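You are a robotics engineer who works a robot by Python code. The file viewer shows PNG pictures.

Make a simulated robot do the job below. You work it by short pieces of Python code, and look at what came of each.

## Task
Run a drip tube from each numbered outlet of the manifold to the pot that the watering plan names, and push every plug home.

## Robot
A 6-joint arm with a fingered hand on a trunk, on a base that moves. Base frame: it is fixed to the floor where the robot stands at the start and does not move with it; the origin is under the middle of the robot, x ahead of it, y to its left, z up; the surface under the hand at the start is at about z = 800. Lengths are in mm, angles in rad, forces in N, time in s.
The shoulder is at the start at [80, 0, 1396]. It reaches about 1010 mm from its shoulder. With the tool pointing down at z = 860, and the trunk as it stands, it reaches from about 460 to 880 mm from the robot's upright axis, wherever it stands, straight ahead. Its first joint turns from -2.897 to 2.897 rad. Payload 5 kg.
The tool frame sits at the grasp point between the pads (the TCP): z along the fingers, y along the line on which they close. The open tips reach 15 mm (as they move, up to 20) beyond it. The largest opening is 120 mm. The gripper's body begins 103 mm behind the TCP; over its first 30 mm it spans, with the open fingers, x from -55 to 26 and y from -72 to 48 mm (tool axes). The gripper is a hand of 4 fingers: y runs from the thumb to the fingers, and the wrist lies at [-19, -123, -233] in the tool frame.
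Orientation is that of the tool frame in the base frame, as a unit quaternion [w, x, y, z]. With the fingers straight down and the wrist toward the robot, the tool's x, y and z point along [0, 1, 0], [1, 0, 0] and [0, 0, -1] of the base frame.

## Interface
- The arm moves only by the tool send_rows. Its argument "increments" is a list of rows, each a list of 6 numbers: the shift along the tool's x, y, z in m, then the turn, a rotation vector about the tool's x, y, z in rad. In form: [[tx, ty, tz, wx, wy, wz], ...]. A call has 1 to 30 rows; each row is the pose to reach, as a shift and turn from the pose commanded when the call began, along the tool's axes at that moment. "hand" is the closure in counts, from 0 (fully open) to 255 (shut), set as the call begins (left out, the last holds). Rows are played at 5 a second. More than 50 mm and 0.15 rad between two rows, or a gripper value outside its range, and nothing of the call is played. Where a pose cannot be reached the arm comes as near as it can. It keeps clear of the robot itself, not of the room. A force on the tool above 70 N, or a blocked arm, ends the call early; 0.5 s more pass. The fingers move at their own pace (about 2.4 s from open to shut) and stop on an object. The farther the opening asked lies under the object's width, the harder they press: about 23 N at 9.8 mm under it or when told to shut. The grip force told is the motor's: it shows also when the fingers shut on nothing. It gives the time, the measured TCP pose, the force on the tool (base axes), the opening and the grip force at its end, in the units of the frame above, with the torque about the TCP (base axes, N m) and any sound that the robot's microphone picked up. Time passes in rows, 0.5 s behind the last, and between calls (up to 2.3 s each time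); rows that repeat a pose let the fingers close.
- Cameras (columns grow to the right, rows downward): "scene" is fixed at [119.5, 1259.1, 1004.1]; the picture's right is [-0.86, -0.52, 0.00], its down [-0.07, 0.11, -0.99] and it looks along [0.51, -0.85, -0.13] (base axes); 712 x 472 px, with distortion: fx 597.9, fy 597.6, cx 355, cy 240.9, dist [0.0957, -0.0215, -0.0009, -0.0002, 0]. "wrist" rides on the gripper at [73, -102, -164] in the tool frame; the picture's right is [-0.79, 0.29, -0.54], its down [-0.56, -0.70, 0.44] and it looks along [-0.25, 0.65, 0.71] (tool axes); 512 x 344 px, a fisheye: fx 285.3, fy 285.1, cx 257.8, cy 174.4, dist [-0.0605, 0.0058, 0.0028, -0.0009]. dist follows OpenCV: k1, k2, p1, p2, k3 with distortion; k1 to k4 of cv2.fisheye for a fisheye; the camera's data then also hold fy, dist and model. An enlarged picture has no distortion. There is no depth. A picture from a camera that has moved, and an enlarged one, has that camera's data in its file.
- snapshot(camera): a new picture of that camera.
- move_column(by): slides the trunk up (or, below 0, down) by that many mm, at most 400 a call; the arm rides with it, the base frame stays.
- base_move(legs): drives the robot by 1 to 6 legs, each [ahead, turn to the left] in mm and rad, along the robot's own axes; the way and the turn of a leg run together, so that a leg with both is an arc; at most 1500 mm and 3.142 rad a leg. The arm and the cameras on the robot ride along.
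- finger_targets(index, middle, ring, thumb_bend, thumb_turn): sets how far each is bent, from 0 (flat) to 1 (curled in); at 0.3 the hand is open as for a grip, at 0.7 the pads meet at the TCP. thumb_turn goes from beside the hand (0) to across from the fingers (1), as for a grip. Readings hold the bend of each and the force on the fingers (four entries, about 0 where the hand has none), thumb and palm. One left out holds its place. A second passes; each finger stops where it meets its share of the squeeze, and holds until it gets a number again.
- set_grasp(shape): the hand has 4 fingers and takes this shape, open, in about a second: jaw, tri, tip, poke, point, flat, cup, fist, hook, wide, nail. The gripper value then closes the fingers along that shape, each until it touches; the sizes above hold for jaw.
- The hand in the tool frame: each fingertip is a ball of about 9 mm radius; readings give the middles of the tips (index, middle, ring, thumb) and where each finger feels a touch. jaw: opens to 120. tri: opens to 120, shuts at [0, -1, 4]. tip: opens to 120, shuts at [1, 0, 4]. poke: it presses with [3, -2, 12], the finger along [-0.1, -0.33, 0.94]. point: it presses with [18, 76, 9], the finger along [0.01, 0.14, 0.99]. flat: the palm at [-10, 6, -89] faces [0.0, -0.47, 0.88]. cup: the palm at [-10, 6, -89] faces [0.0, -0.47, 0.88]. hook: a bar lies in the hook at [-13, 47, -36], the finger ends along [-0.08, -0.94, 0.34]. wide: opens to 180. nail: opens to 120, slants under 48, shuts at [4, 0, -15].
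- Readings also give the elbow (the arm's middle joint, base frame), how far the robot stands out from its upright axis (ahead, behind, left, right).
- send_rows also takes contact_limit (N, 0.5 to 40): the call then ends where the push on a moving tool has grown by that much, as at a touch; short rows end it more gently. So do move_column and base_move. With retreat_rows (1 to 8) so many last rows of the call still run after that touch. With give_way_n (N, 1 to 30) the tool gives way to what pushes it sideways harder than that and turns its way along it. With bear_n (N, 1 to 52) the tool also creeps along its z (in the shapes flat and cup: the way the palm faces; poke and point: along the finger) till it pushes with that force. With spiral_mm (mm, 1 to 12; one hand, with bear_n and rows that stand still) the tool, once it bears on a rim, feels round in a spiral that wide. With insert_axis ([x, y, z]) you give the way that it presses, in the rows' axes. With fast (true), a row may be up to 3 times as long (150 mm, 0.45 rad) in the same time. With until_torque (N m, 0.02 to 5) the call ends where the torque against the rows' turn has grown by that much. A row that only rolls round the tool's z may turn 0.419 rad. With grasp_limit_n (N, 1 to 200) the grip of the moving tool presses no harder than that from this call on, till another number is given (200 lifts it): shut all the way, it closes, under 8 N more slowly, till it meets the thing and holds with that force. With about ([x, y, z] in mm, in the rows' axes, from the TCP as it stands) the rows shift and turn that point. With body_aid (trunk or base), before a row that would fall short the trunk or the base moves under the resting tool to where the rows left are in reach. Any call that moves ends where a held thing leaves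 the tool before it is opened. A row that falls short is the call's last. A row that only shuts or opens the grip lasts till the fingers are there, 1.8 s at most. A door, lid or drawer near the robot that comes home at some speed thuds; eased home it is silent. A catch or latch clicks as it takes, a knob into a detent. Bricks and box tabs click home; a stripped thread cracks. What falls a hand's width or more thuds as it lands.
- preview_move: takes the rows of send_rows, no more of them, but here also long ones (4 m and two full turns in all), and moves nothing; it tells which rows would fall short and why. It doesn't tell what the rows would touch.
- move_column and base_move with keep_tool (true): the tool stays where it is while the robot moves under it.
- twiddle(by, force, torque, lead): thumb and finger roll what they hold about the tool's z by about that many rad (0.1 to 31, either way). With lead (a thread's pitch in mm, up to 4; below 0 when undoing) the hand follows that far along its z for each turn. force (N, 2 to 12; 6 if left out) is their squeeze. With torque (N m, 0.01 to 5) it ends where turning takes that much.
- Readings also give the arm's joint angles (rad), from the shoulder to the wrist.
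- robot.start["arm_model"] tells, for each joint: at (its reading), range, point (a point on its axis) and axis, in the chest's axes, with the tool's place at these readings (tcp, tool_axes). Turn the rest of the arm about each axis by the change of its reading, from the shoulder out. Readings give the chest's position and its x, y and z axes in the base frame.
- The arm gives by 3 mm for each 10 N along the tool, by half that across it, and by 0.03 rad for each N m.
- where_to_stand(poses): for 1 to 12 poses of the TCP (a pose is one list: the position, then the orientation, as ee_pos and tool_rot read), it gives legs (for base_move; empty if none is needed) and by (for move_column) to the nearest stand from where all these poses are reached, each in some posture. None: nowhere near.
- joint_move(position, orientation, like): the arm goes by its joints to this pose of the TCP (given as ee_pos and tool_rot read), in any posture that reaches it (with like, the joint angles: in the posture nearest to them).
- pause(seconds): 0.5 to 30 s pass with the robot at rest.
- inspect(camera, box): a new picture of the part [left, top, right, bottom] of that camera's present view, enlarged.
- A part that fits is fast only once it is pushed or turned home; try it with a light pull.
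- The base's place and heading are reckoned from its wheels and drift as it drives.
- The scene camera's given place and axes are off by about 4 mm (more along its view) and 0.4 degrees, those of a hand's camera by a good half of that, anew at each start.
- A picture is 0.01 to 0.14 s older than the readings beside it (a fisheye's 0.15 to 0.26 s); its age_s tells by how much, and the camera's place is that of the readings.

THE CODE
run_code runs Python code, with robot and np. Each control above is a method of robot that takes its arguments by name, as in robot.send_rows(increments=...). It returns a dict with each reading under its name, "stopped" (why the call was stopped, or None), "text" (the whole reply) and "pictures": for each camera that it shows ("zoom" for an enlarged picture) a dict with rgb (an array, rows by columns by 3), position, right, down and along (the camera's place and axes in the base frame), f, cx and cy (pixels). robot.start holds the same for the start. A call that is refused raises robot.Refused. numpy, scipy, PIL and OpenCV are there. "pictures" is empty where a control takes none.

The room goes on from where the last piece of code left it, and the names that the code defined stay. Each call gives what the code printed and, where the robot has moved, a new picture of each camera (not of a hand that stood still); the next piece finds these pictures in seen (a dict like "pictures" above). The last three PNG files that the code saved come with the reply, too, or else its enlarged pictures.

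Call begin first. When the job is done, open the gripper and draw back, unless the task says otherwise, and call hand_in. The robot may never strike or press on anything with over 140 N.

Request:
begin()

```text
The code runs in /workdir/runs/start0.
time: 0.0
ee_pos: [694.3, -165.6, 1015.4]
tool_rot: [0.0, 0.707, 0.707, 0.0]
force: [0.1, -0.5, 0.4]
ft_torque: [0.02, 0.02, -0.01]
opening: 119.7
grip_force: 0.1
shape: jaw
bend: [0.3, 0.3, 0.3, 0.3, 0.97]
finger forces: [0.0, 0.0, 0.0, 0.0, 0.1, 0.1]
fingertips: [[7.8, 67.8, 3.9], [-13.8, 68.7, 5.0], [-36.4, 69.4, 0.6], [0.3, -69.1, 2.5]]
joint angles: [0.36, 0.527, 0.0, 1.73, 0.215, -1.642, -0.278]
elbow: [302.9, -87.0, 1063.6]
trunk travel left (down, up): [-675.0, 165.0]
robot x, y, heading: [-1.8, -0.5, -0.0]
stands out: [787.0, 296.0, 338.0, 338.0]
chest position: [-0.5, -0.3, 1397.6]
chest axes: [[1.0, 0.0, -0.0001], [0.0, 1.0, 0.0001], [0.0001, -0.0001, 1.0]]
at 0 s; pictures: scene, wrist
```

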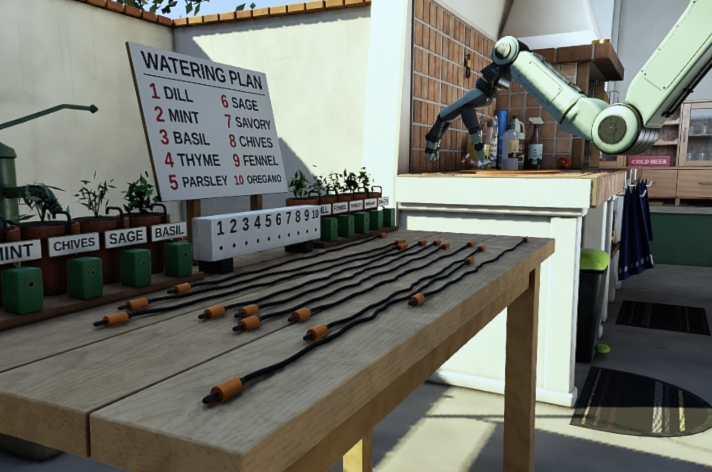

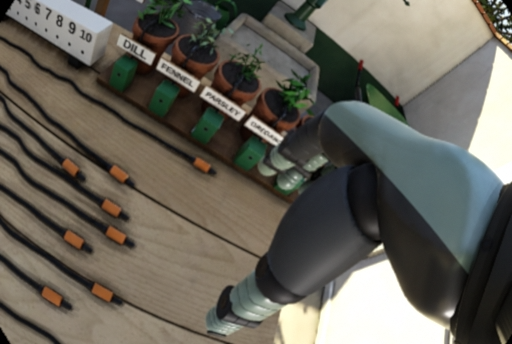

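```python
import numpy as np, cv2, json
from PIL import Image
print({k:v for k,v in robot.start.items() if k not in('pictures','text')})
for k,v in robot.start['pictures'].items():
    print(k,{a:b for a,b in v.items() if a!='rgb'})
r=robot.inspect(camera='scene',box=[110,30,350,290])
print(r['text'])
Image.fromarray(r['pictures']['zoom']['rgb']).save('a.png')
r=robot.inspect(camera='scene',box=[0,180,240,340])
Image.fromarray(r['pictures']['zoom']['rgb']).save('b.png')
r=robot.inspect(camera='scene',box=[290,160,550,330])
Image.fromarray(r['pictures']['zoom']['rgb']).save('c.png')
import time
```

```text
{'stopped': None, 'time': 0.0, 'ee_pos': [694.3, -165.6, 1015.4], 'tool_rot': [0.0, 0.707, 0.707, 0.0], 'force': [0.1, -0.5, 0.4], 'ft_torque': [0.02, 0.02, -0.01], 'opening': 119.7, 'grip_force': 0.1, 'shape': 'jaw', 'bend': [0.3, 0.3, 0.3, 0.3, 0.97], 'finger forces': [0.0, 0.0, 0.0, 0.0, 0.1, 0.1], 'fingertips': [[7.8, 67.8, 3.9], [-13.8, 68.7, 5.0], [-36.4, 69.4, 0.6], [0.3, -69.1, 2.5]], 'joint angles': [0.36, 0.527, 0.0, 1.73, 0.215, -1.642, -0.278], 'elbow': [302.9, -87.0, 1063.6], 'trunk travel left (down, up)': [-675.0, 165.0], 'robot x, y, heading': [-1.8, -0.5, -0.0], 'stands out': [787.0, 296.0, 338.0, 338.0], 'chest position': [-0.5, -0.3, 1397.6], 'chest axes': [[1.0, 0.0, -0.0001], [0.0, 1.0, 0.0001], [0.0001, -0.0001, 1.0]], 'arm_model': {'at': [0.36024, 0.52761, 0.0, 1.72962, 0.21398, -1.64166, -0.27681], 'range': [[-2.86234, 2.86234], [-1.15192, 2.16421], [0.0, 0.0], [0.03491, 2.56563], [-2.86234, 2.86234], [-2.00713, 2.00713], [-3.00197, 3.00197]], 'point': [[79.9, 0.1, 105.1], [79.9, 0.1, 0.1], [137.4, -21.6, -105.4], [303.0, -84.0, -332.1], [404.7, -122.3, -293.1], [572.0, -185.3, -146.6], [614.1, -185.3, -202.5]], 'axis': [[0.0001, -0.0001, -1.0],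 [-0.3525, -0.9358, 0.0], [0.0, 0.0, 0.0], [-0.3525, -0.9358, 0.0], [0.7237, -0.2726, 0.634], [-0.2184, -0.9619, -0.1642], [0.6018, -0.0003, -0.7987]], 'slides': [False, False, False, False, False, False, False], 'tcp': [694.9, -165.9, -379.6], 'tool_axes': [[0.0002, 1.0, -0.0002], [1.0, -0.0002, 0.0], [0.0, -0.0002, -1.0]]}}
scene {'position': array([ 119.5, 1259.1, 1004.1]), 'right': array([-0.8554, -0.518 ,  0.    ]), 'down': array([-0.067 ,  0.1106, -0.9916]), 'along': array([ 0.5137, -0.8482, -0.1293]), 'f': 597.9, 'cx': 355.0, 'cy': 240.9, 'fy': 597.6, 'dist': array([ 0.0957, -0.0215, -0.0009, -0.0002,  0.    ]), 'model': 'radial', 'age_s': 0.128}
wrist {'position': array([ 594.4,  -93.2, 1181. ]), 'right': array([ 0.2881, -0.7896,  0.5418]), 'down': array([-0.7006, -0.5595, -0.4427]), 'along': array([ 0.6527, -0.252 , -0.7145]), 'f': 285.3, 'cx': 257.8, 'cy': 174.4, 'fy': 285.1, 'dist': array([-0.0605,  0.0058,  0.0028, -0.0009]), 'model': 'fisheye', 'age_s': 0.203}
1.84 times; it has an f, cx and cy of its own
at 0 s; pictures: a.png, b.png, c.png
```

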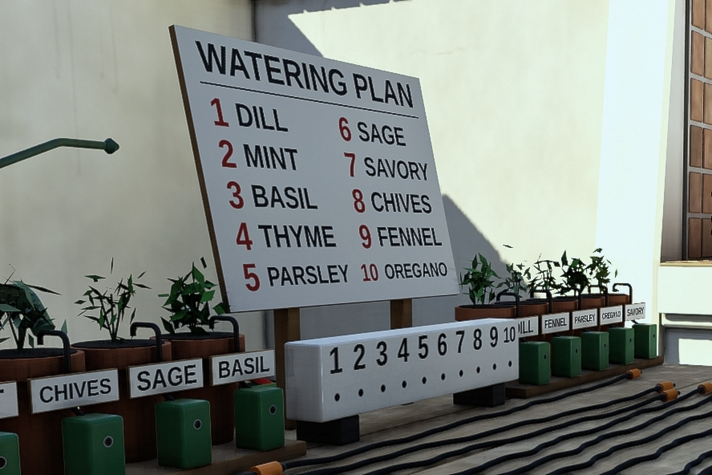

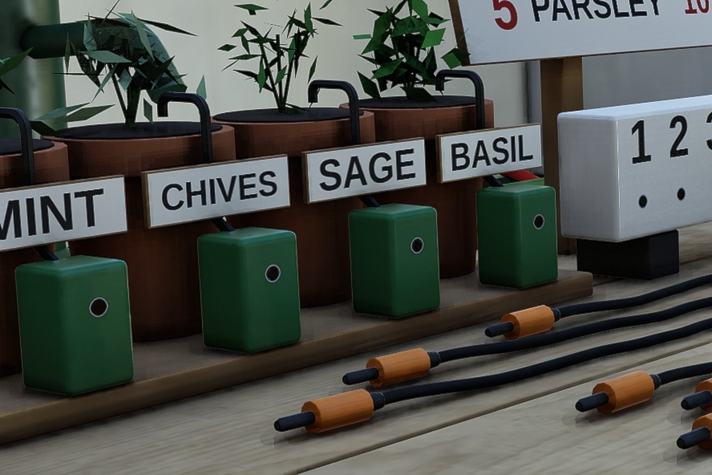

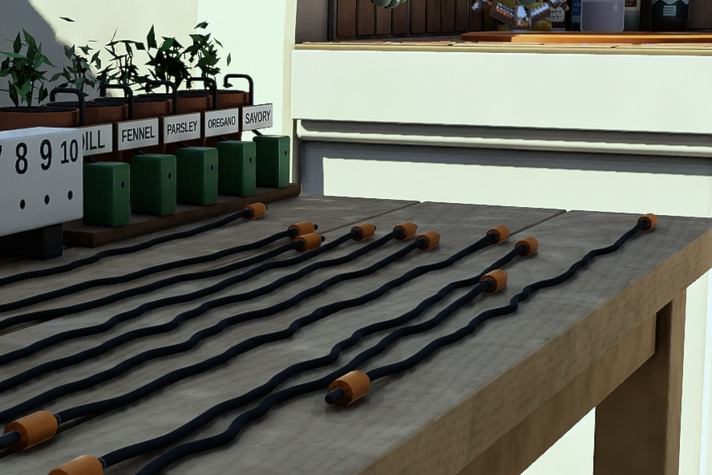

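```python
from scipy.spatial.transform import Rotation as Rot
np.set_printoptions(precision=2,suppress=True,linewidth=160)
def rays(c,px):
    px=np.array(px,float).reshape(-1,2)
    K=np.array([[c['f'],0,c['cx']],[0,c.get('fy',c['f']),c['cy']],[0,0,1]])
    m=c.get('model')
    if m=='fisheye':
        xd=(px[:,0]-c['cx'])/c['f']; yd=(px[:,1]-c['cy'])/c['fy']
        td=np.hypot(xd,yd); t=td.copy(); k=c['dist']
        for i in range(20):
            t=td/(1+k[0]*t**2+k[1]*t**4+k[2]*t**6+k[3]*t**8)
        s=np.sin(t)/np.maximum(td,1e-9)
        d=np.c_[xd*s,yd*s,np.cos(t)]
    elif m=='radial':
        u=cv2.undistortPoints(px.reshape(-1,1,2),K,np.array(c['dist'])).reshape(-1,2)
        d=np.c_[u,np.ones(len(u))]
    else:
        d=np.c_[(px[:,0]-c['cx'])/c['f'],(px[:,1]-c['cy'])/c.get('fy',c['f']),np.ones(len(px))]
    M=np.array([c['right'],c['down'],c['along']])
    d=d@M
    return d/np.linalg.norm(d,axis=1)[:,None]
def proj(c,P):
    P=np.array(P,float).reshape(-1,3)
    M=np.array([c['right'],c['down'],c['along']])
    q=(P-c['position'])@M.T
    m=c.get('model')
    if m=='fisheye':
        r=np.hypot(q[:,0],q[:,1]); t=np.arctan2(r,q[:,2]); k=c['dist']
        td=t*(1+k[0]*t**2+k[1]*t**4+k[2]*t**6+k[3]*t**8)
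        x=q[:,0]/np.maximum(r,1e-9)*td; y=q[:,1]/np.maximum(r,1e-9)*td
    else:
        x=q[:,0]/q[:,2]; y=q[:,1]/q[:,2]
        if m=='radial':
            k1,k2,p1,p2,k3=c['dist']; r2=x*x+y*y; f=1+k1*r2+k2*r2*r2+k3*r2**3
            x,y=x*f+2*p1*x*y+p2*(r2+2*x*x), y*f+p1*(r2+2*y*y)+2*p2*x*y
    return np.c_[x*c['f']+c['cx'],y*c.get('fy',c['f'])+c['cy']]
def onplane(c,px,val,ax=2):
    d=rays(c,px); p=np.array(c['position'])
    t=(val-p[ax])/d[:,ax]
    return p+d*t[:,None]
def tri(obs):
    A=np.zeros((3,3));b=np.zeros(3)
    for c,px in obs:
        d=rays(c,px)[0];M=np.eye(3)-np.outer(d,d);A+=M;b+=M@c['position']
    P=np.linalg.solve(A,b)
    return P,[float(np.linalg.norm(np.cross(rays(c,px)[0],P-c['position']))) for c,px in obs]
S0=robot.start['pictures']['scene'];W0=robot.start['pictures']['wrist']
print(onplane(S0,[[227,390],[317,332],[417,299],[302,315],[249,323],[248,311],[214,312],[116,319],[137,304],[182,288],[525,240],[481,248],[470,260],[383,235]],808))
print(onplane(W0,[[202,165],[120,174],[71,167],[112,208],[117,235],[75,240],[103,292],[53,297]],808))
print('table',onplane(S0,[[554,239],[186,457],[90,415],[400,230]],800))
def ortho(c,xr=(350,1150),yr=(-500,900),z=800,s=1.0):
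    xs=np.arange(xr[1],xr[0],-1/s);ys=np.arange(yr[1],yr[0],-1/s)
    Y,X=np.meshgrid(ys,xs)
    P=np.c_[X.ravel(),Y.ravel(),np.full(X.size,z)]
    uv=proj(c,P).astype(np.float32)
    ok=((P-c['position'])@c['along'])>0
    uv[~ok]=-10
    return cv2.remap(c['rgb'],uv[:,0].reshape(X.shape),uv[:,1].reshape(X.shape),cv2.INTER_CUBIC)
Image.fromarray(ortho(S0,z=804)).save('a.png')
Image.fromarray(ortho(W0,z=804)).save('b.png')
```

```text
[[ 474.83  886.74  808.  ]
 [ 509.93  700.11  808.  ]
 [ 483.46  484.39  808.  ]
 [ 571.63  645.43  808.  ]
 [ 604.64  710.19  808.  ]
 [ 646.04  664.85  808.  ]
 [ 681.11  691.5   808.  ]
 [ 761.64  778.38  808.  ]
 [ 805.71  711.35  808.  ]
 [ 834.1   604.23  808.  ]
 [ 537.11 -265.94  808.  ]
 [ 582.9   -69.26  808.  ]
 [ 543.09  108.75  808.  ]
 [ 897.75 -174.22  808.  ]]
[[ 880.36 -128.49  808.  ]
 [ 780.44  -29.98  808.  ]
 [ 741.2    36.72  808.  ]
 [ 729.85  -49.18  808.  ]
 [ 701.53  -75.02  808.  ]
 [ 660.32  -30.07  808.  ]
 [ 623.26  -95.24  808.  ]
 [ 577.    -41.58  808.  ]]
table [[ 494.49 -388.33  800.  ]
 [ 427.69  977.29  800.  ]
 [ 548.27  965.38  800.  ]
 [ 946.28 -372.5   800.  ]]
at 0 s; pictures: a.png, b.png
```

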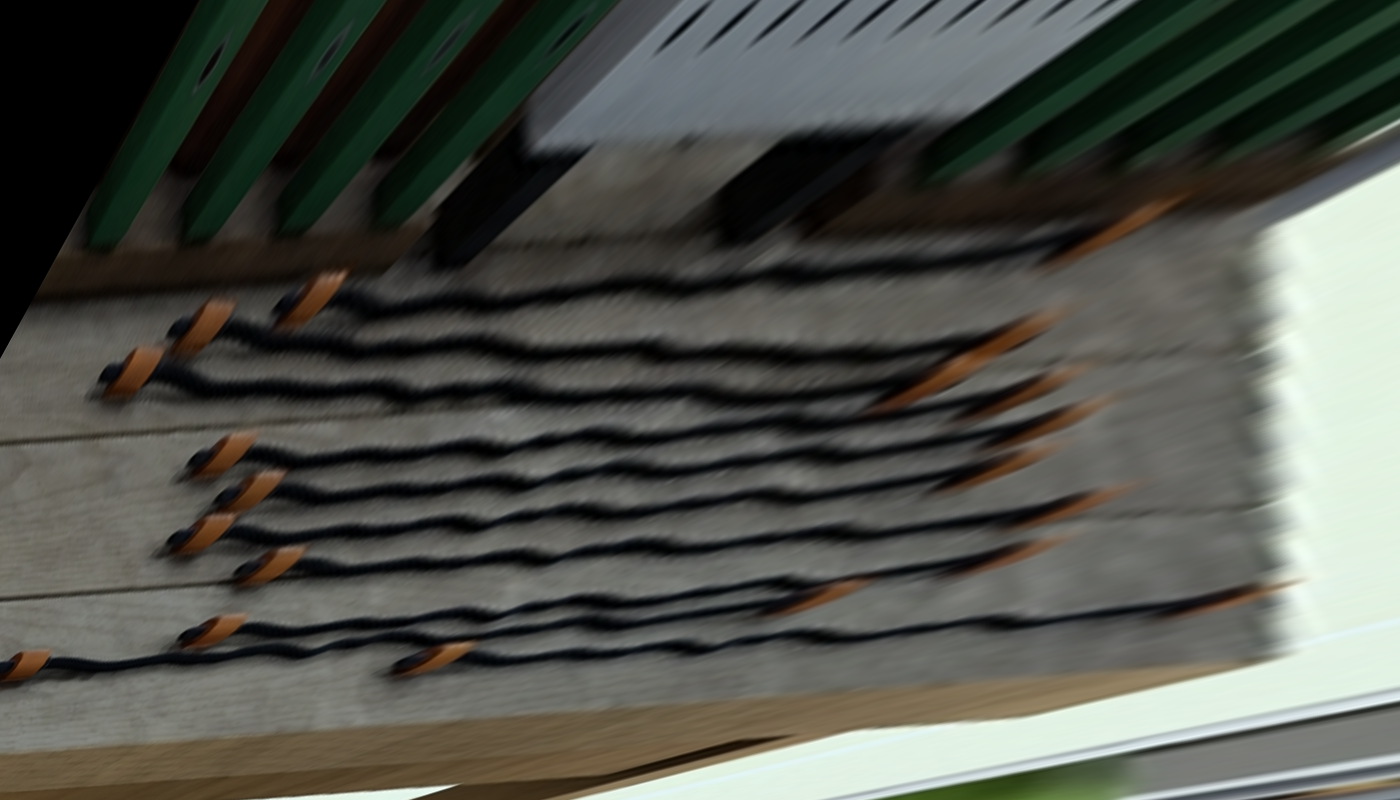

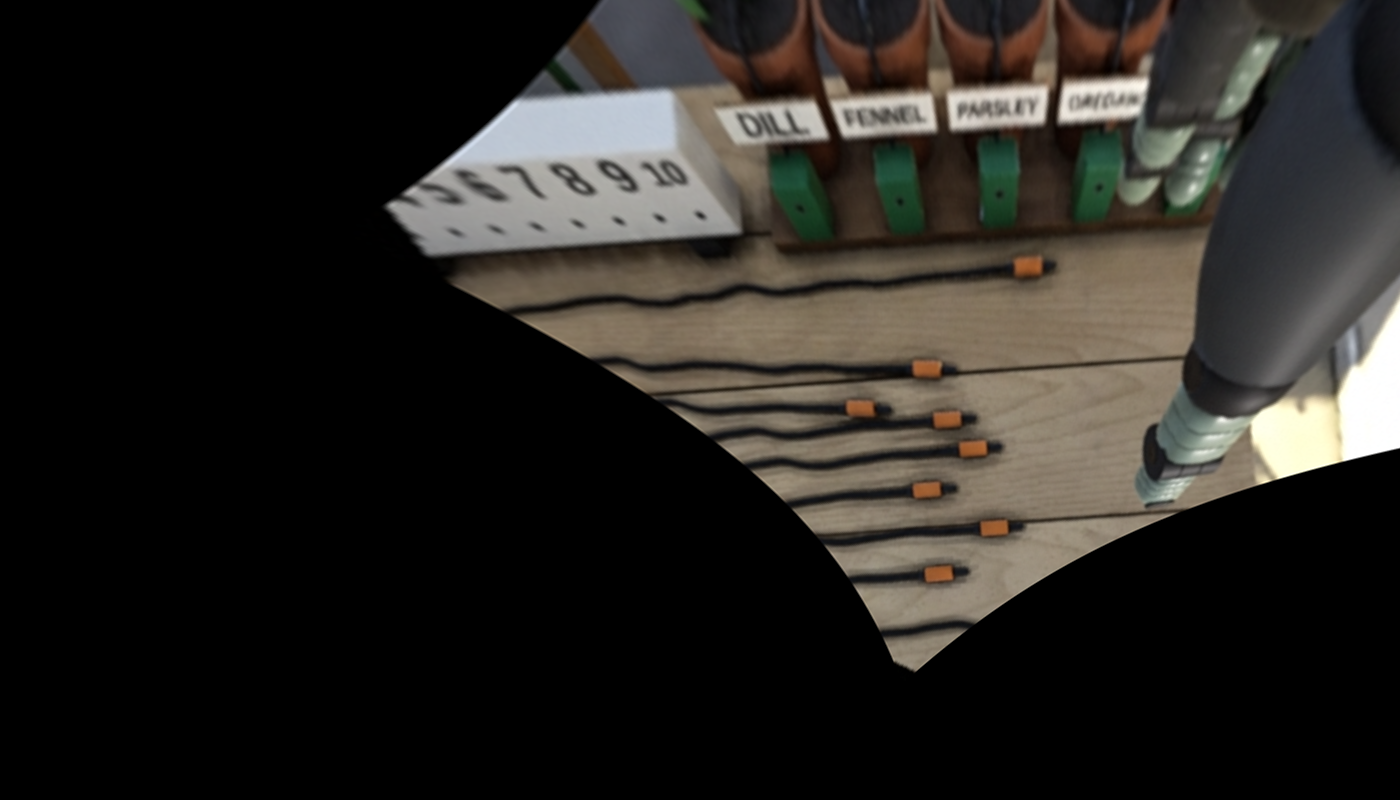

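```python
LAST=robot.start
def keep(r):
    global LAST
    LAST=r; return r
def brief(r=None,extra=()):
    r=r or LAST
    print('t',r['time'],'pos',r['ee_pos'],'q',r['tool_rot'],'F',r['force'],'T',r['ft_torque'],'open',r['opening'],'grip',r['grip_force'],'stop',r['stopped'],*[f"{k}:{r.get(k)}" for k in extra])
def zoomat(cam,P,halfw,c=None):
    c=c or (S0 if cam=='scene' else robot.snapshot(camera='wrist')['pictures']['wrist'])
    u,v=proj(c,P)[0]; H,W=c['rgb'].shape[:2]; hh=halfw*H/W
    u=min(max(u,halfw),W-halfw); v=min(max(v,hh),H-hh)
    return robot.inspect(camera=cam,box=[int(u-halfw),int(v-hh),int(u+halfw),int(v+hh)])['pictures']['zoom']
def grid(ims,n,name):
    ims=[i['rgb'] if isinstance(i,dict) else i for i in ims]
    h=max(i.shape[0] for i in ims);w=max(i.shape[1] for i in ims)
    m=(len(ims)+n-1)//n
    G=np.zeros((h*m,w*n,3),np.uint8)
    for k,i in enumerate(ims): G[k//n*h:k//n*h+i.shape[0],k%n*w:k%n*w+i.shape[1]]=i
    Image.fromarray(G).save(name)
ims=[];ws=[]
for sh in ['tip','nail','tri']:
    r=keep(robot.set_grasp(shape=sh)); print(sh,r['bend'],r['fingertips'],r['opening'])
    for h in (150,215):
        r=keep(robot.send_rows(increments=[[0]*6]*8,hand=h)); print(h,r['bend'],r['fingertips'],r['opening'])
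    ims.append(zoomat('scene',np.array(r['ee_pos'])+[-20,0,60],70)); ws.append(robot.snapshot(camera='wrist')['pictures']['wrist'])
print(r['text'])
grid(ims,2,'a.png');grid(ws,2,'b.png')
```

```text
tip [0.32, 0.9, 0.94, 0.3, 0.97] [[0.9, 64.4, 5.0], [-11.3, -4.2, -50.3], [-33.1, -8.5, -62.7], [0.4, -70.0, 1.8]] 115.7
150 [0.53, 0.93, 0.95, 0.53, 1.0] [[0.1, 32.6, 4.8], [-11.8, -3.3, -55.0], [-33.6, -8.0, -65.8], [0.1, -35.0, 4.2]] 48.8
215 [0.63, 0.93, 0.95, 0.64, 1.0] [[1.4, 17.4, 5.2], [-11.8, -3.3, -55.0], [-33.6, -8.0, -65.8], [0.1, -19.0, 3.6]] 16.8
nail [0.31, 0.93, 0.95, 0.34, 0.98] [[0.0, 67.6, 2.7], [-11.8, -3.3, -55.0], [-33.6, -8.0, -65.8], [0.4, -67.5, 2.8]] 108.1
150 [0.62, 0.93, 0.95, 0.43, 1.0] [[2.2, 33.5, -13.0], [-11.8, -3.3, -55.0], [-33.6, -8.0, -65.8], [1.7, -34.5, -14.6]] 49.3
215 [0.72, 0.93, 0.95, 0.48, 1.0] [[3.6, 19.3, -14.6], [-11.8, -3.3, -55.0], [-33.6, -8.0, -65.8], [3.2, -19.9, -15.8]] 19.8
tri [0.31, 0.36, 0.95, 0.33, 0.98] [[10.1, 66.4, 4.9], [-12.8, 59.8, 5.2], [-33.6, -8.0, -65.8], [1.4, -67.1, 2.8]] 109.9
150 [0.54, 0.53, 0.95, 0.54, 1.0] [[10.9, 32.7, 5.3], [-11.3, 34.3, 5.3], [-33.6, -8.0, -65.8], [-0.5, -33.5, 3.4]] 48.8
215 [0.64, 0.64, 0.95, 0.64, 1.0] [[11.2, 19.6, 4.4], [-11.5, 18.2, 4.2], [-33.0, -7.5, -66.1], [0.1, -19.7, 3.1]] 19.8
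time: 20.2
ee_pos: [694.3, -165.6, 1015.4]
tool_rot: [0.0, 0.707, 0.707, 0.0]
force: [0.6, 0.4, 0.3]
mean force: [-0.02, 0.04, -0.12]
ft_torque: [-0.01, -0.04, 0.0]
opening: 19.8
grip_force: 0.0
shape: tri
bend: [0.64, 0.64, 0.95, 0.64, 1.0]
finger forces: [0.0, 0.1, 0.1, 0.1, 0.0, 0.0]
fingertips: [[11.2, 19.6, 4.4], [-11.5, 18.2, 4.2], [-33.0, -7.5, -66.1], [0.1, -19.7, 3.1]]
joint angles: [0.36, 0.527, 0.0, 1.73, 0.215, -1.642, -0.278]
elbow: [302.9, -87.0, 1063.6]
joints allow a turn about the tool's z of: [1.571, -1.396]
trunk travel left (down, up): [-675.0, 165.0]
robot x, y, heading: [-1.8, -0.5, -0.0]
stands out: [762.0, 296.0, 338.0, 338.0]
chest position: [-0.5, -0.3, 1397.6]
chest axes: [[1.0, 0.0, -0.0001], [0.0, 1.0, 0.0001], [0.0001, -0.0001, 1.0]]
at 20 s; pictures: scene, wrist, a.png, b.png
```

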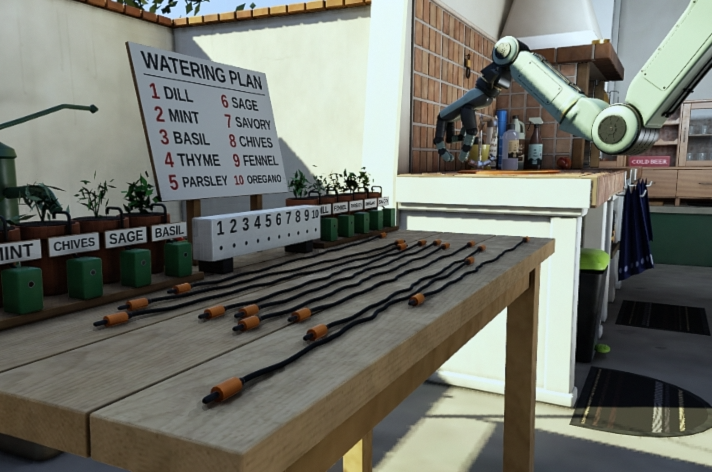

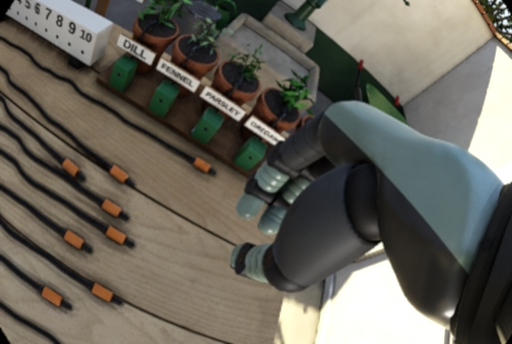

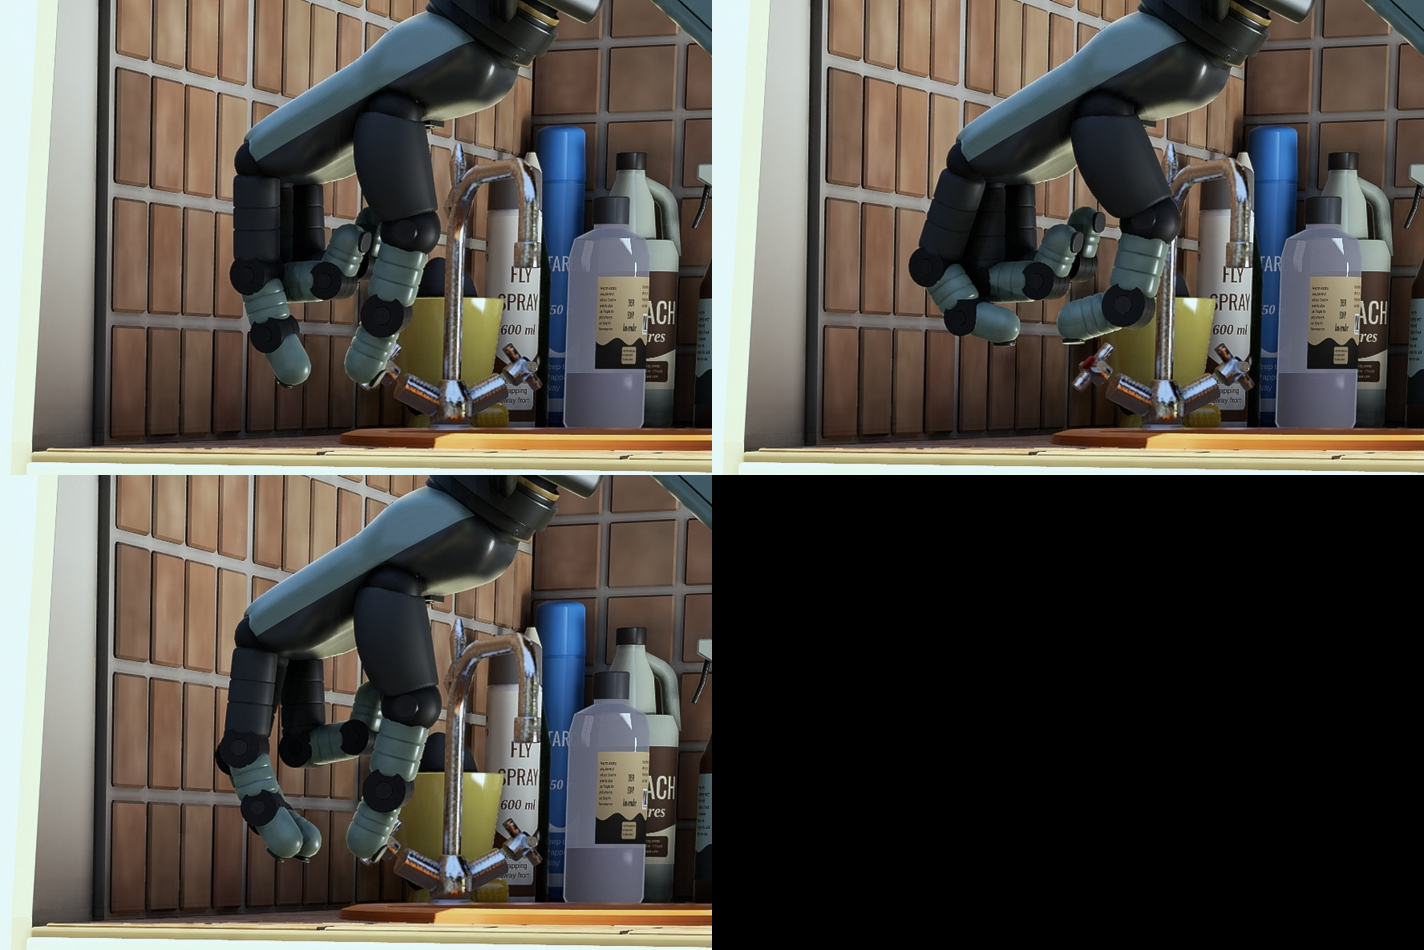

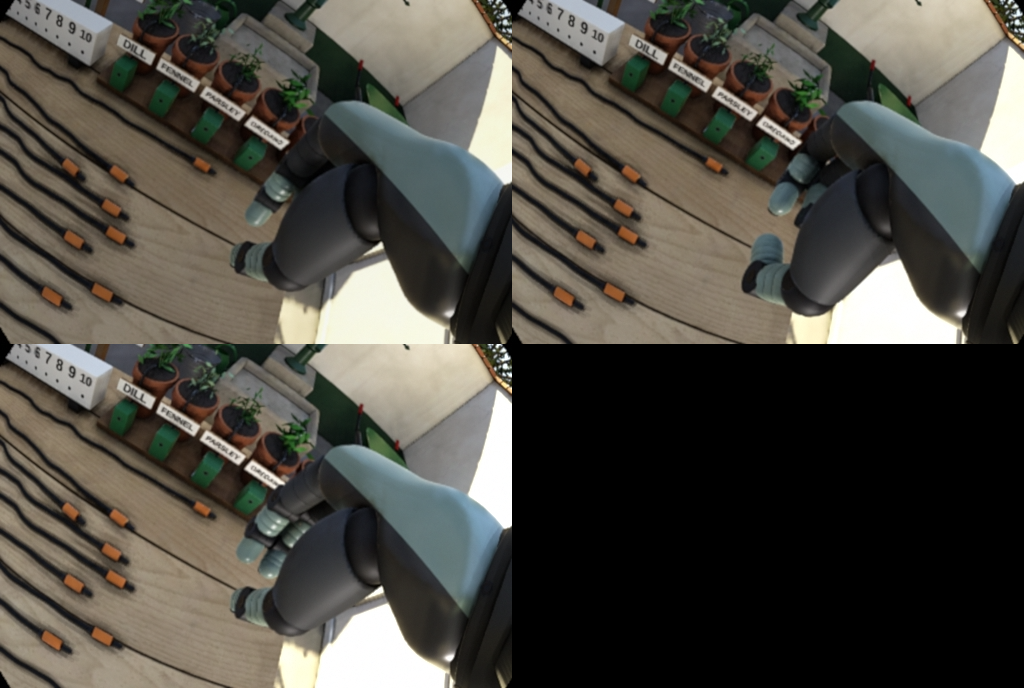

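```python
from scipy.optimize import least_squares
AM=robot.start['arm_model']
JI=[0,1,3,4,5,6]
AP=np.array(AM['point']);AA=np.array(AM['axis']);AT=np.array(AM['at']);RG=np.array(AM['range'])
print(np.array(AM['tool_axes']))
def rotm(a,t):
    a=a/np.linalg.norm(a);K=np.array([[0,-a[2],a[1]],[a[2],0,-a[0]],[-a[1],a[0],0]])
    return np.eye(3)+np.sin(t)*K+(1-np.cos(t))*K@K
R0T=np.array(AM['tool_axes']).T
def fk(q,pts=False):
    R=np.eye(3);t=np.zeros(3);P=[]
    for j in JI:
        P.append(R@AP[j]+t)
        Rj=rotm(AA[j],q[j]-AT[j]); tj=AP[j]-Rj@AP[j]
        t=R@tj+t;R=R@Rj
    p=R@np.array(AM['tcp'])+t
    return (p,R@R0T,np.array(P)) if pts else (p,R@R0T)
WR=np.array([-19,-123,-233.])
print(fk(AT,True), fk(AT)[0]+fk(AT)[1]@WR)
for j in JI: print(j,AP[j],AA[j])
# wrist centre check
Wc=AP[5]
print('wrist in tool',R0T.T@(Wc-np.array(AM['tcp'])),'j7 axis in tool',R0T.T@AA[6], 'offs',np.cross(AA[4],Wc-AP[4]),np.cross(AA[6],Wc-AP[6]))
print(np.linalg.norm(AP[3]-AP[1]),np.linalg.norm(AP[5]-AP[3]))
def ik(p,R,q0=None):
    q0=np.array(AT if q0 is None else q0,float)
    def f(x):
        q=np.zeros(7);q[JI]=x;pp,RR=fk(q)
        return np.r_[pp-p,200*Rot.from_matrix(RR@R.T).as_rotvec()]
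    s=least_squares(f,np.clip(q0[JI],RG[JI,0]+1e-3,RG[JI,1]-1e-3),bounds=(RG[JI,0],RG[JI,1]),max_nfev=60)
    q=np.zeros(7);q[JI]=s.x
    return q,np.linalg.norm(s.fun)
def Rg(yaw,lean=0,roll=0):
    y=np.radians(yaw);a=np.radians(lean)
    p=np.array([np.cos(y),np.sin(y),0]);up=np.array([0,0,1.])
    z=-up*np.cos(a)+p*np.sin(a);x=p*np.cos(a)+up*np.sin(a)
    return rotm(p,np.radians(roll))@np.c_[x,np.cross(z,x),z]
for lean in (0,20,35):
  for cz in (1200,1400,1560):
    s=''
    for yaw in range(-120,181,15):
        ok=[]
        for d in (500,600,700,800,900):
            q,e=ik(np.array([d,0,810-cz]),Rg(yaw,lean),[0,0.6,0,1.2,np.radians(90-yaw)*0.5,-1.4,0])
            if e<1: ok.append(d//100)
        s+=f" {yaw}:{''.join(map(str,ok))}"
    print(lean,cz,s)
```

```text
[[ 0.  1. -0.]
 [ 1. -0.  0.]
 [ 0. -0. -1.]]
(array([ 694.9, -165.9, -379.6]), array([[ 0.,  1.,  0.],
       [ 1., -0., -0.],
       [-0.,  0., -1.]]), array([[  79.9,    0.1,  105.1],
       [  79.9,    0.1,    0.1],
       [ 303. ,  -84. , -332.1],
       [ 404.7, -122.3, -293.1],
       [ 572. , -185.3, -146.6],
       [ 614.1, -185.3, -202.5]])) [ 571.9  -184.83 -146.6 ]
0 [ 79.9   0.1 105.1] [ 0. -0. -1.]
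1 [79.9  0.1  0.1] [-0.35 -0.94  0.  ]
3 [ 303.   -84.  -332.1] [-0.35 -0.94  0.  ]
4 [ 404.7 -122.3 -293.1] [ 0.72 -0.27  0.63]
5 [ 572.  -185.3 -146.6] [-0.22 -0.96 -0.16]
6 [ 614.1 -185.3 -202.5] [ 0.6 -0.  -0.8]
wrist in tool [ -19.47 -122.9  -233.  ] j7 axis in tool [-0.   0.6  0.8] offs [0.01 0.05 0.01] [-0.02 -0.02 -0.01]
408.90495228108944 342.100774626425
0 1200  -120: -105: -90: -75: -60: -45: -30: -15: 0:8 15:78 30:678 45:56789 60:56789 75:56789 90:56789 105:56789 120:56789 135:5678 150:678 165:78 180:7
0 1400  -120:6 -105: -90: -75: -60: -45: -30: -15:67 0:567 15:567 30:5678 45:5678 60:5678 75:5678 90:5678 105:5678 120:5678 135:5678 150:567 165:567 180:567
0 1560  -120:5 -105:5 -90: -75: -60:5 -45:5 -30:5 -15:5 0:56 15:56 30:56 45:567 60:567 75:567 90:567 105:567 120:567 135:56 150:56 165:56 180:5
20 1200  -120: -105: -90: -75: -60: -45: -30:8 -15:78 0:78 15:56789 30:56789 45:56789 60:56789 75:56789 90:56789 105:5678 120:5678 135:678 150:7 165:7 180:7
20 1400  -120: -105: -90:6 -75: -60: -45:6 -30:67 -15:567 0:5678 15:5678 30:5678 45:5678 60:5678 75:5678 90:5678 105:5678 120:567 135:567 150:56 165:56 180:6
20 1560  -120: -105: -90: -75: -60: -45:5 -30:56 -15:56 0:56 15:567 30:567 45:567 60:567 75:567 90:567 105:56 120:56 135:56 150:5 165:5 180:
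35 1200  -120: -105: -90: -75: -60: -45: -30:78 -15:678 0:56789 15:56789 30:56789 45:56789 60:56789 75:56789 90:56789 105:5678 120:678 135:7 150:7 165: 180:
35 1400  -120: -105: -90: -75:6 -60: -45:6 -30:567 -15:5678 0:5678 15:5678 30:56789 45:56789 60:5678 75:5678 90:5678 105:567 120:567 135:56 150:56 165:5 180:
35 1560  -120: -105: -90: -75: -60:5 -45: -30:5 -15:56 0:567 15:567 30:567 45:567 60:567 75:567 90:56 105:56 120:5 135:5 150: 165: 180:
at 20 s; pictures: none, as the robot has not moved
```

```python
from scipy.spatial.transform import Slerp
def pose(r=None):
    r=r or LAST;q=r['tool_rot']
    return np.array(r['ee_pos'],float),Rot.from_quat([q[1],q[2],q[3],q[0]]).as_matrix()
def quat(R):
    q=Rot.from_matrix(R).as_quat();return [float(q[3]),float(q[0]),float(q[1]),float(q[2])]
def chest(r=None):
    r=r or LAST
    return np.array(r['chest position']),np.array(r['chest axes']).T
def mkrows(wps,step=35,astep=0.11,start=None):
    p0,R0=start or pose();out=[];p,R=p0,R0
    for p1,R1 in wps:
        p1=np.array(p1,float);R1=R if R1 is None else R1
        rv=Rot.from_matrix(R1@R.T).as_rotvec()
        n=max(1,int(np.ceil(max(np.linalg.norm(p1-p)/step,np.linalg.norm(rv)/astep))))
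        for i in range(1,n+1):
            out.append((p+(p1-p)*i/n,Rot.from_rotvec(rv*i/n).as_matrix()@R))
        p,R=p1,R1
    return out
def torows(ps,start=None):
    p0,R0=start or pose()
    return [[float(v) for v in np.r_[R0.T@(p-p0)/1000,Rot.from_matrix(R0.T@R).as_rotvec()]] for p,R in ps]
def check(ps,C=None,q=None):
    cp,cR=C or chest();q=np.array(LAST['joint angles'] if q is None else q);worst=0;zmin=1e9;jump=0
    for p,R in ps:
        q1,e=ik(cR.T@(p-cp),cR.T@R,q);worst=max(worst,e);jump=max(jump,np.abs(q1-q).max());q=q1
        zmin=min(zmin,(cR@fk(q,True)[2][2]+cp)[2])
    return worst,zmin,jump,q
def go(*wps,step=35,astep=0.11,hold=0,force=False,**kw):
    ps=mkrows(wps,step,astep);ps+= [ps[-1]]*hold
    if not force:
        w,zm,jump,q=check(ps)
        if w>1.5 or zm<930: raise Exception(f'path not ok: err {w:.1f} elbow z {zm:.0f} q {q}')
    st=pose()
    while ps:
        part,ps=ps[:30],ps[30:]
        r=keep(robot.send_rows(increments=torows(part,st),**kw));st=part[-1]
        if r['stopped']: print('STOPPED',r['stopped']);break
    return r
def snap(cam='wrist'): return robot.snapshot(camera=cam)['pictures'][cam]
def insp(box,cam='wrist'): return robot.inspect(camera=cam,box=[int(b) for b in box])['pictures']['zoom']
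def save(c,n): Image.fromarray(c['rgb'] if isinstance(c,dict) else c).save(n)
keep(robot.set_grasp(shape='tip'))
r=go(([720,150,1000],Rg(90,0)),hand=190);brief()
V1=snap();save(insp([0,0,300,200]),'a.png')
r=go(([700,380,1000],Rg(100,0)));brief()
V2=snap();save(insp([0,0,300,200]),'b.png')
print(r['text'])
```

```text
t 23.6 pos [720.6, 148.7, 1001.4] q [0.0, 0.708, 0.707, -0.001] F [-0.1, 0.4, 0.2] T [0.0, -0.03, 0.0] open 30.7 grip 0.1 stop None
t 25.6 pos [698.6, 381.1, 1000.7] q [0.002, 0.643, 0.766, -0.002] F [0.0, -0.5, 0.0] T [0.02, 0.0, -0.03] open 31.3 grip 0.1 stop None
time: 25.6
ee_pos: [698.6, 381.1, 1000.7]
tool_rot: [0.002, 0.643, 0.766, -0.002]
force: [0.0, -0.5, 0.0]
ft_torque: [0.02, 0.0, -0.03]
opening: 31.3
grip_force: 0.1
shape: tip
bend: [0.59, 0.93, 0.95, 0.59, 1.0]
finger forces: [0.1, 0.1, 0.0, 0.0, 0.1, 0.0]
fingertips: [[1.1, 23.7, 4.6], [-11.9, -3.9, -54.8], [-33.3, -7.4, -64.9], [0.1, -24.5, 2.1]]
joint angles: [-0.599, 0.689, 0.0, 1.375, -0.255, -1.468, 0.37]
elbow: [318.4, 166.5, 1105.1]
joints allow a turn about the tool's z of: [1.222, -1.745]
trunk travel left (down, up): [-675.0, 165.0]
robot x, y, heading: [-1.8, -0.5, -0.0]
stands out: [753.0, 296.0, 451.0, 338.0]
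chest position: [-0.4, -0.8, 1397.6]
chest axes: [[1.0, 0.0, -0.0001], [0.0, 1.0, 0.0005], [0.0001, -0.0005, 1.0]]
at 26 s; pictures: scene, wrist, a.png, b.png
```

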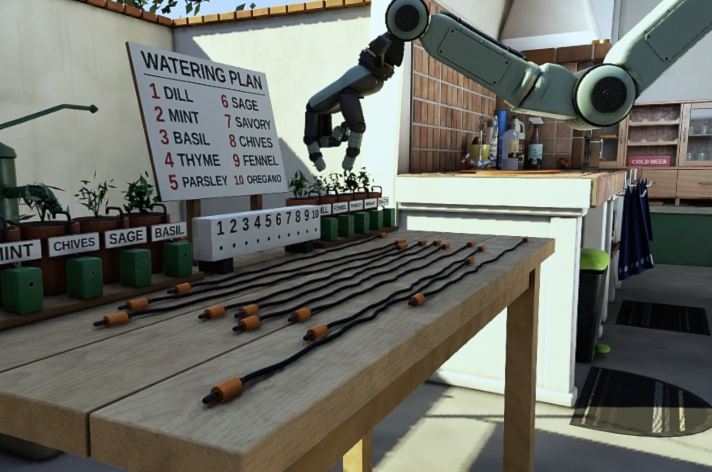

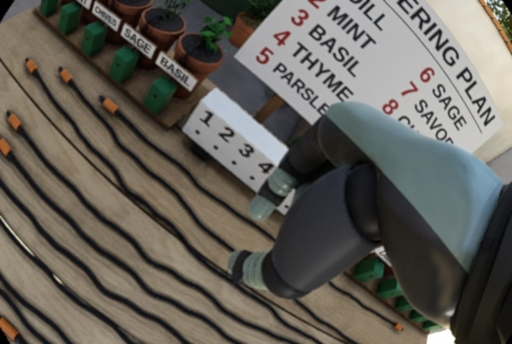

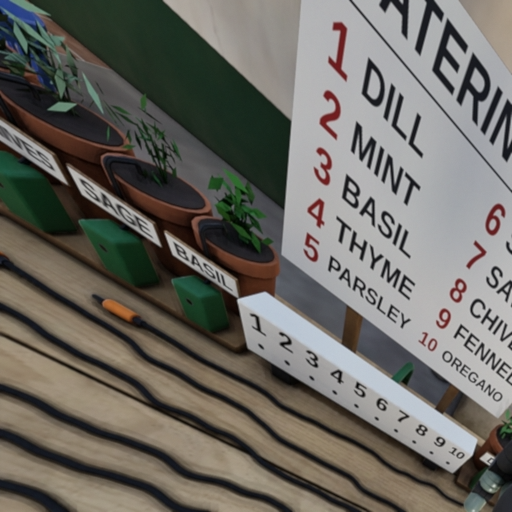

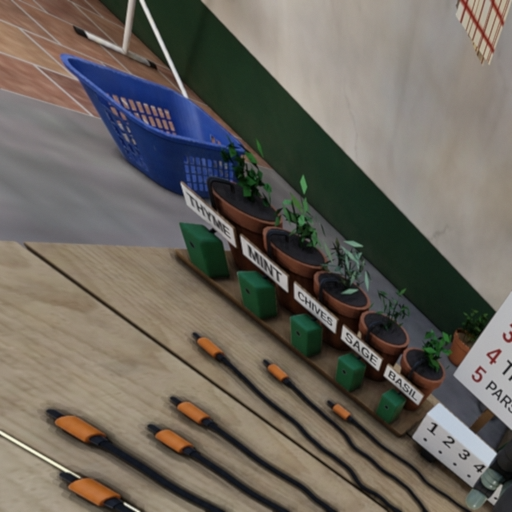

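```python
def wcam(r=None):
    # wrist camera model from present pose
    p,R=pose(r);c=dict(W0);p0,R0=pose(robot.start)
    c['position']=p+R@(R0.T@(W0['position']-p0))
    for k in('right','down','along'): c[k]=R@(R0.T@W0[k])
    return c
def wz(P,half=40):
    u,v=proj(wcam(),P)[0]
    u=min(max(u,half),512-half);v=min(max(v,half),344-half)
    return insp([u-half,v-half,u+half,v+half])
r=go(([740,230,930],Rg(90,0)));brief()
Z1=wz([900,370,850],60);print({a:b for a,b in Z1.items() if a!='rgb'})
r=go(([740,60,930],Rg(90,0)));brief()
Z2=wz([900,200,850],60)
Z3=insp([190,190,330,283],'scene')
grid([Z1,Z2],2,'a.png');save(Z3,'b.png')
```

```text
t 27.2 pos [741.2, 231.0, 927.5] q [-0.001, 0.707, 0.708, 0.002] F [0.1, 0.3, 0.1] T [0.01, 0.02, 0.0] open 31.3 grip 0.0 stop None
{'position': array([ 639.3,  303.6, 1091.5]), 'right': array([ 0.29, -0.79,  0.54]), 'down': array([-0.7 , -0.56, -0.45]), 'along': array([ 0.65, -0.25, -0.72]), 'f': 889.1, 'cx': 601.8, 'cy': 604.1, 'age_s': 0.204}
t 28.5 pos [738.9, 58.6, 928.5] q [-0.002, 0.706, 0.708, 0.003] F [-0.3, -0.2, -1.0] T [0.05, -0.01, 0.01] open 31.3 grip 0.1 stop None
at 29 s; pictures: scene, wrist, a.png, b.png
```

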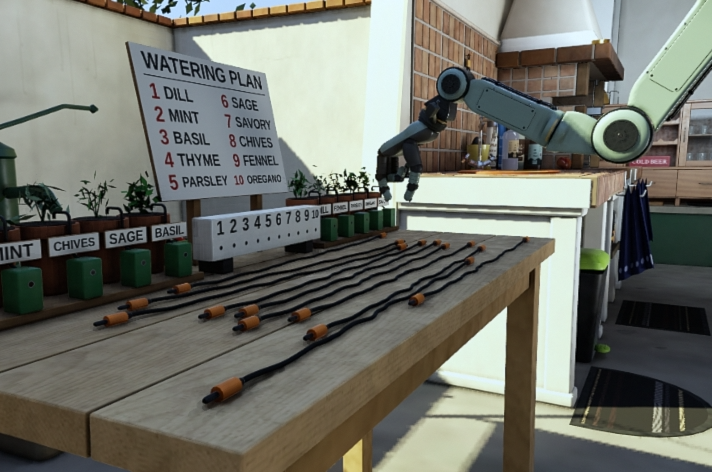

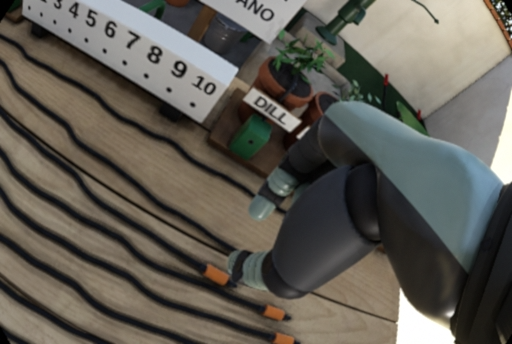

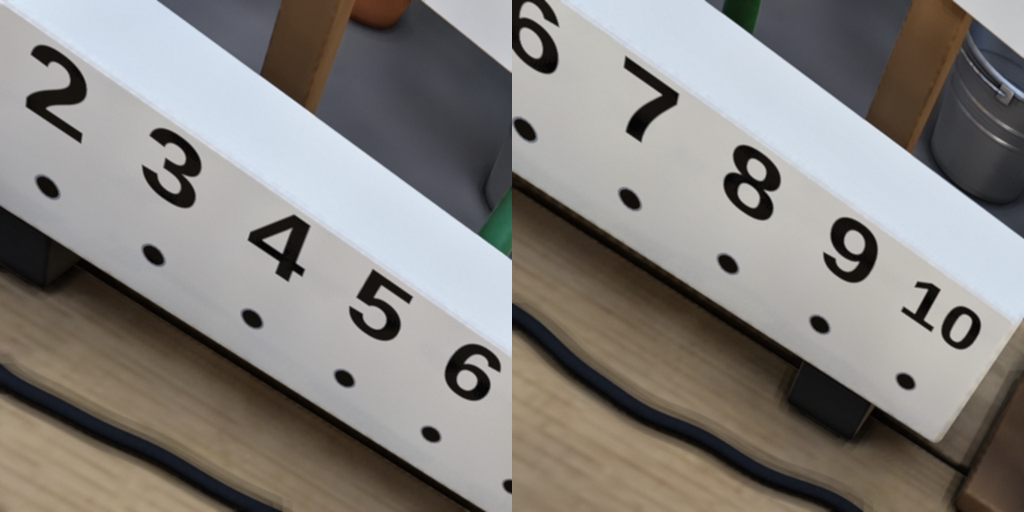

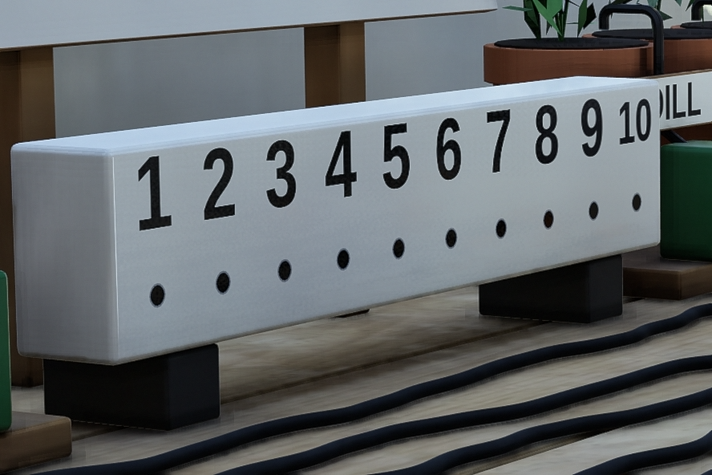

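```python
from scipy import ndimage as ndi
def dot(c,uv,rad=16):
    g=c['rgb'].astype(float).mean(2);u,v=int(round(uv[0])),int(round(uv[1]))
    u0,v0=max(u-rad,0),max(v-rad,0)
    w=g[v0:v+rad+1,u0:u+rad+1];th=(np.percentile(w,75)+w.min())/2
    lab,n=ndi.label(w<th)
    best=None
    for i in range(1,n+1):
        m=lab==i
        if m.sum()<8: continue
        cy,cx=ndi.center_of_mass(m);d=np.hypot(cx+u0-uv[0],cy+v0-uv[1])
        if best is None or d<best[0]: best=(d,cx+u0,cy+v0,m.sum())
    return np.array(best[1:3])
s3=[(157,295),(222,282),(285,270),(343,258),(398,248),(451,238),(501,228),(548,219),(593,210),(637,202)]
z1={2:(47,186),3:(153,254),4:(252,319),5:(344,378),6:(431,434)}
z2={6:(13,130),7:(118,198),8:(216,264),9:(308,324),10:(394,381)}
print(tri([(Z1,dot(Z1,z1[6])),(Z2,dot(Z2,z2[6]))]))
for k in range(2,11):
    o=[(Z3,dot(Z3,s3[k-1]))]
    if k in z1:o.append((Z1,dot(Z1,z1[k])))
    if k in z2:o.append((Z2,dot(Z2,z2[k])))
    print(k,tri(o))
```

```text
(array([888.7 , 307.82, 841.54]), [0.2193721691922528, 0.2193721691925698])
2 (array([866.61, 448.23, 854.03]), [1.3094120528503828, 1.3094120528502085])
3 (array([868.84, 413.02, 854.4 ]), [1.1255425166415318, 1.1255425166413349])
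4 (array([871.04, 377.9 , 854.67]), [0.9193029361963584, 0.9193029361967041])
5 (array([873.17, 342.81, 855.03]), [0.7331302684233643, 0.7331302684236016])
6 (array([878.69, 304.25, 852.76]), [2.3210943493950715, 3.5522040488491466, 3.5807555576752788])
7 (array([881.83, 265.67, 853.44]), [1.771791345927047, 1.7717913459273502])
8 (array([883.98, 230.23, 853.69]), [1.6955674953225712, 1.695567495322657])
9 (array([886.14, 194.91, 853.9 ]), [1.6139685991395696, 1.613968599139536])
10 (array([888.27, 159.68, 854.11]), [1.5052715276991242, 1.5052715276994193])
at 29 s; pictures: none, as the robot has not moved
```

```python
r=go(([600,60,1050],Rg(100,0)),([500,60,1050],Rg(165,20)),hold=2);brief()
save(insp([0,0,340,344]),'a.png')
print(r['text'])
```

```text
Traceback (most recent call last):
  File "code8", line 2, in <module>
    r=go(([600,60,1050],Rg(100,0)),([500,60,1050],Rg(165,20)),hold=2);brief()
  File "code5", line 34, in go
    if w>1.5 or zm<930: raise Exception(f'path not ok: err {w:.1f} elbow z {zm:.0f} q {q}')
                        ^^^^^^^^^^^^^^^^^^^^^^^^^^^^^^^^^^^^^^^^^^^^^^^^^^^^^^^^^^^^^^^^^^^
Exception: path not ok: err 74.0 elbow z 1021 q [ 0.24  0.3   0.    1.99  1.05 -2.01 -0.68]
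at 29 s; pictures: none, as the robot has not moved
```

```python
r=keep(robot.move_column(by=150));brief(extra=['chest position'])
for z in (950,1000,1050):
  for d in (480,540,600):
    for yaw,lean in ((165,20),(165,0),(150,20),(150,35)):
        cp,cR=chest();q,e=ik(np.array([d,0,z])-cp,Rg(yaw,lean),LAST['joint angles'])
        if e<1: print(z,d,yaw,lean,q)
```

```text
t 30.9 pos [739.3, 59.2, 1077.0] q [-0.002, 0.707, 0.708, 0.002] F [-0.2, 0.4, 0.4] T [-0.02, 0.01, 0.0] open 31.3 grip 0.0 stop None chest position:[-0.5, -0.4, 1543.9]
950 480 165 20 [ 0.3   0.26  0.    1.43  0.69 -1.96 -1.31]
950 480 165 0 [ 0.31  0.07  0.    1.74  0.66 -1.79 -1.46]
950 480 150 20 [ 0.35  0.18  0.    1.54  0.73 -1.85 -1.12]
950 480 150 35 [ 0.37  0.31  0.    1.26  0.79 -1.94 -1.05]
950 540 165 20 [ 0.27  0.42  0.    1.19  0.68 -1.88 -1.34]
950 540 165 0 [ 0.27  0.21  0.    1.56  0.66 -1.73 -1.46]
950 540 150 20 [ 0.31  0.32  0.    1.34  0.72 -1.78 -1.13]
950 540 150 35 [ 0.33  0.49  0.    0.98  0.78 -1.84 -1.1 ]
950 600 165 20 [ 0.24  0.61  0.    0.86  0.67 -1.76 -1.4 ]
950 600 165 0 [ 0.24  0.36  0.    1.34  0.65 -1.66 -1.47]
950 600 150 20 [ 0.28  0.49  0.    1.07  0.71 -1.68 -1.17]
950 600 150 35 [ 0.3   0.74  0.    0.51  0.76 -1.67 -1.22]
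1000 480 165 0 [ 0.31  0.09  0.    1.86  0.69 -1.9  -1.37]
1000 480 150 20 [ 0.35  0.19  0.    1.67  0.76 -1.95 -1.02]
1000 540 165 20 [ 0.27  0.42  0.    1.33  0.72 -1.99 -1.23]
1000 540 165 0 [ 0.27  0.23  0.    1.68  0.67 -1.84 -1.37]
1000 540 150 20 [ 0.31  0.33  0.    1.47  0.75 -1.89 -1.03]
1000 540 150 35 [ 0.33  0.46  0.    1.17  0.82 -1.95 -0.97]
1000 600 165 20 [ 0.24  0.59  0.    1.05  0.69 -1.89 -1.29]
1000 600 165 0 [ 0.24  0.37  0.    1.47  0.66 -1.77 -1.39]
1000 600 150 20 [ 0.28  0.48  0.    1.23  0.73 -1.8  -1.07]
1000 600 150 35 [ 0.3   0.66  0.    0.83  0.79 -1.83 -1.06]
1050 480 165 0 [ 0.31  0.13  0.    1.96  0.73 -2.01 -1.27]
1050 540 165 0 [ 0.27  0.27  0.    1.78  0.7  -1.95 -1.27]
1050 540 150 20 [ 0.31  0.35  0.    1.59  0.78 -1.98 -0.93]
1050 600 165 20 [ 0.24  0.6   0.    1.19  0.73 -2.   -1.19]
1050 600 165 0 [ 0.24  0.4   0.    1.57  0.68 -1.88 -1.3 ]
1050 600 150 20 [ 0.28  0.5   0.    1.35  0.76 -1.9  -0.97]
1050 600 150 35 [ 0.3   0.64  0.    1.01  0.83 -1.94 -0.93]
at 31 s; pictures: scene, wrist
```

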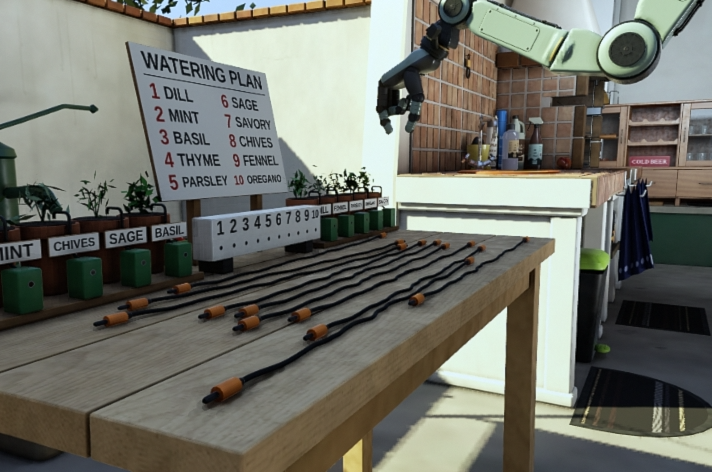

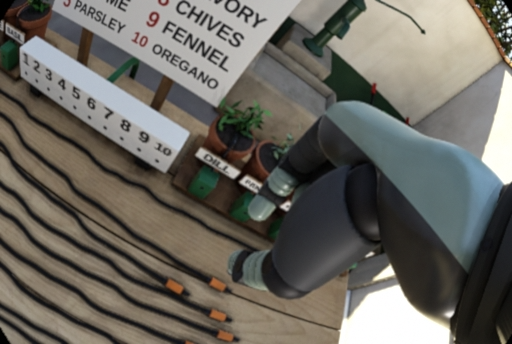

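```python
r=go(([600,0,990],Rg(110,0)),([490,0,945],Rg(165,20)),hold=2);brief()
VB=snap()
save(cv2.resize(VB['rgb'],None,fx=2.5,fy=2.5,interpolation=cv2.INTER_CUBIC),'a.png')
print(r['stands out'])
```

```text
t 34.4 pos [490.3, -0.4, 947.8] q [-0.17, 0.13, 0.977, 0.021] F [0.5, 0.5, -0.6] T [0.03, -0.02, 0.0] open 31.3 grip 0.1 stop None
[601.0, 296.0, 338.0, 338.0]
at 34 s; pictures: scene, wrist, a.png
```

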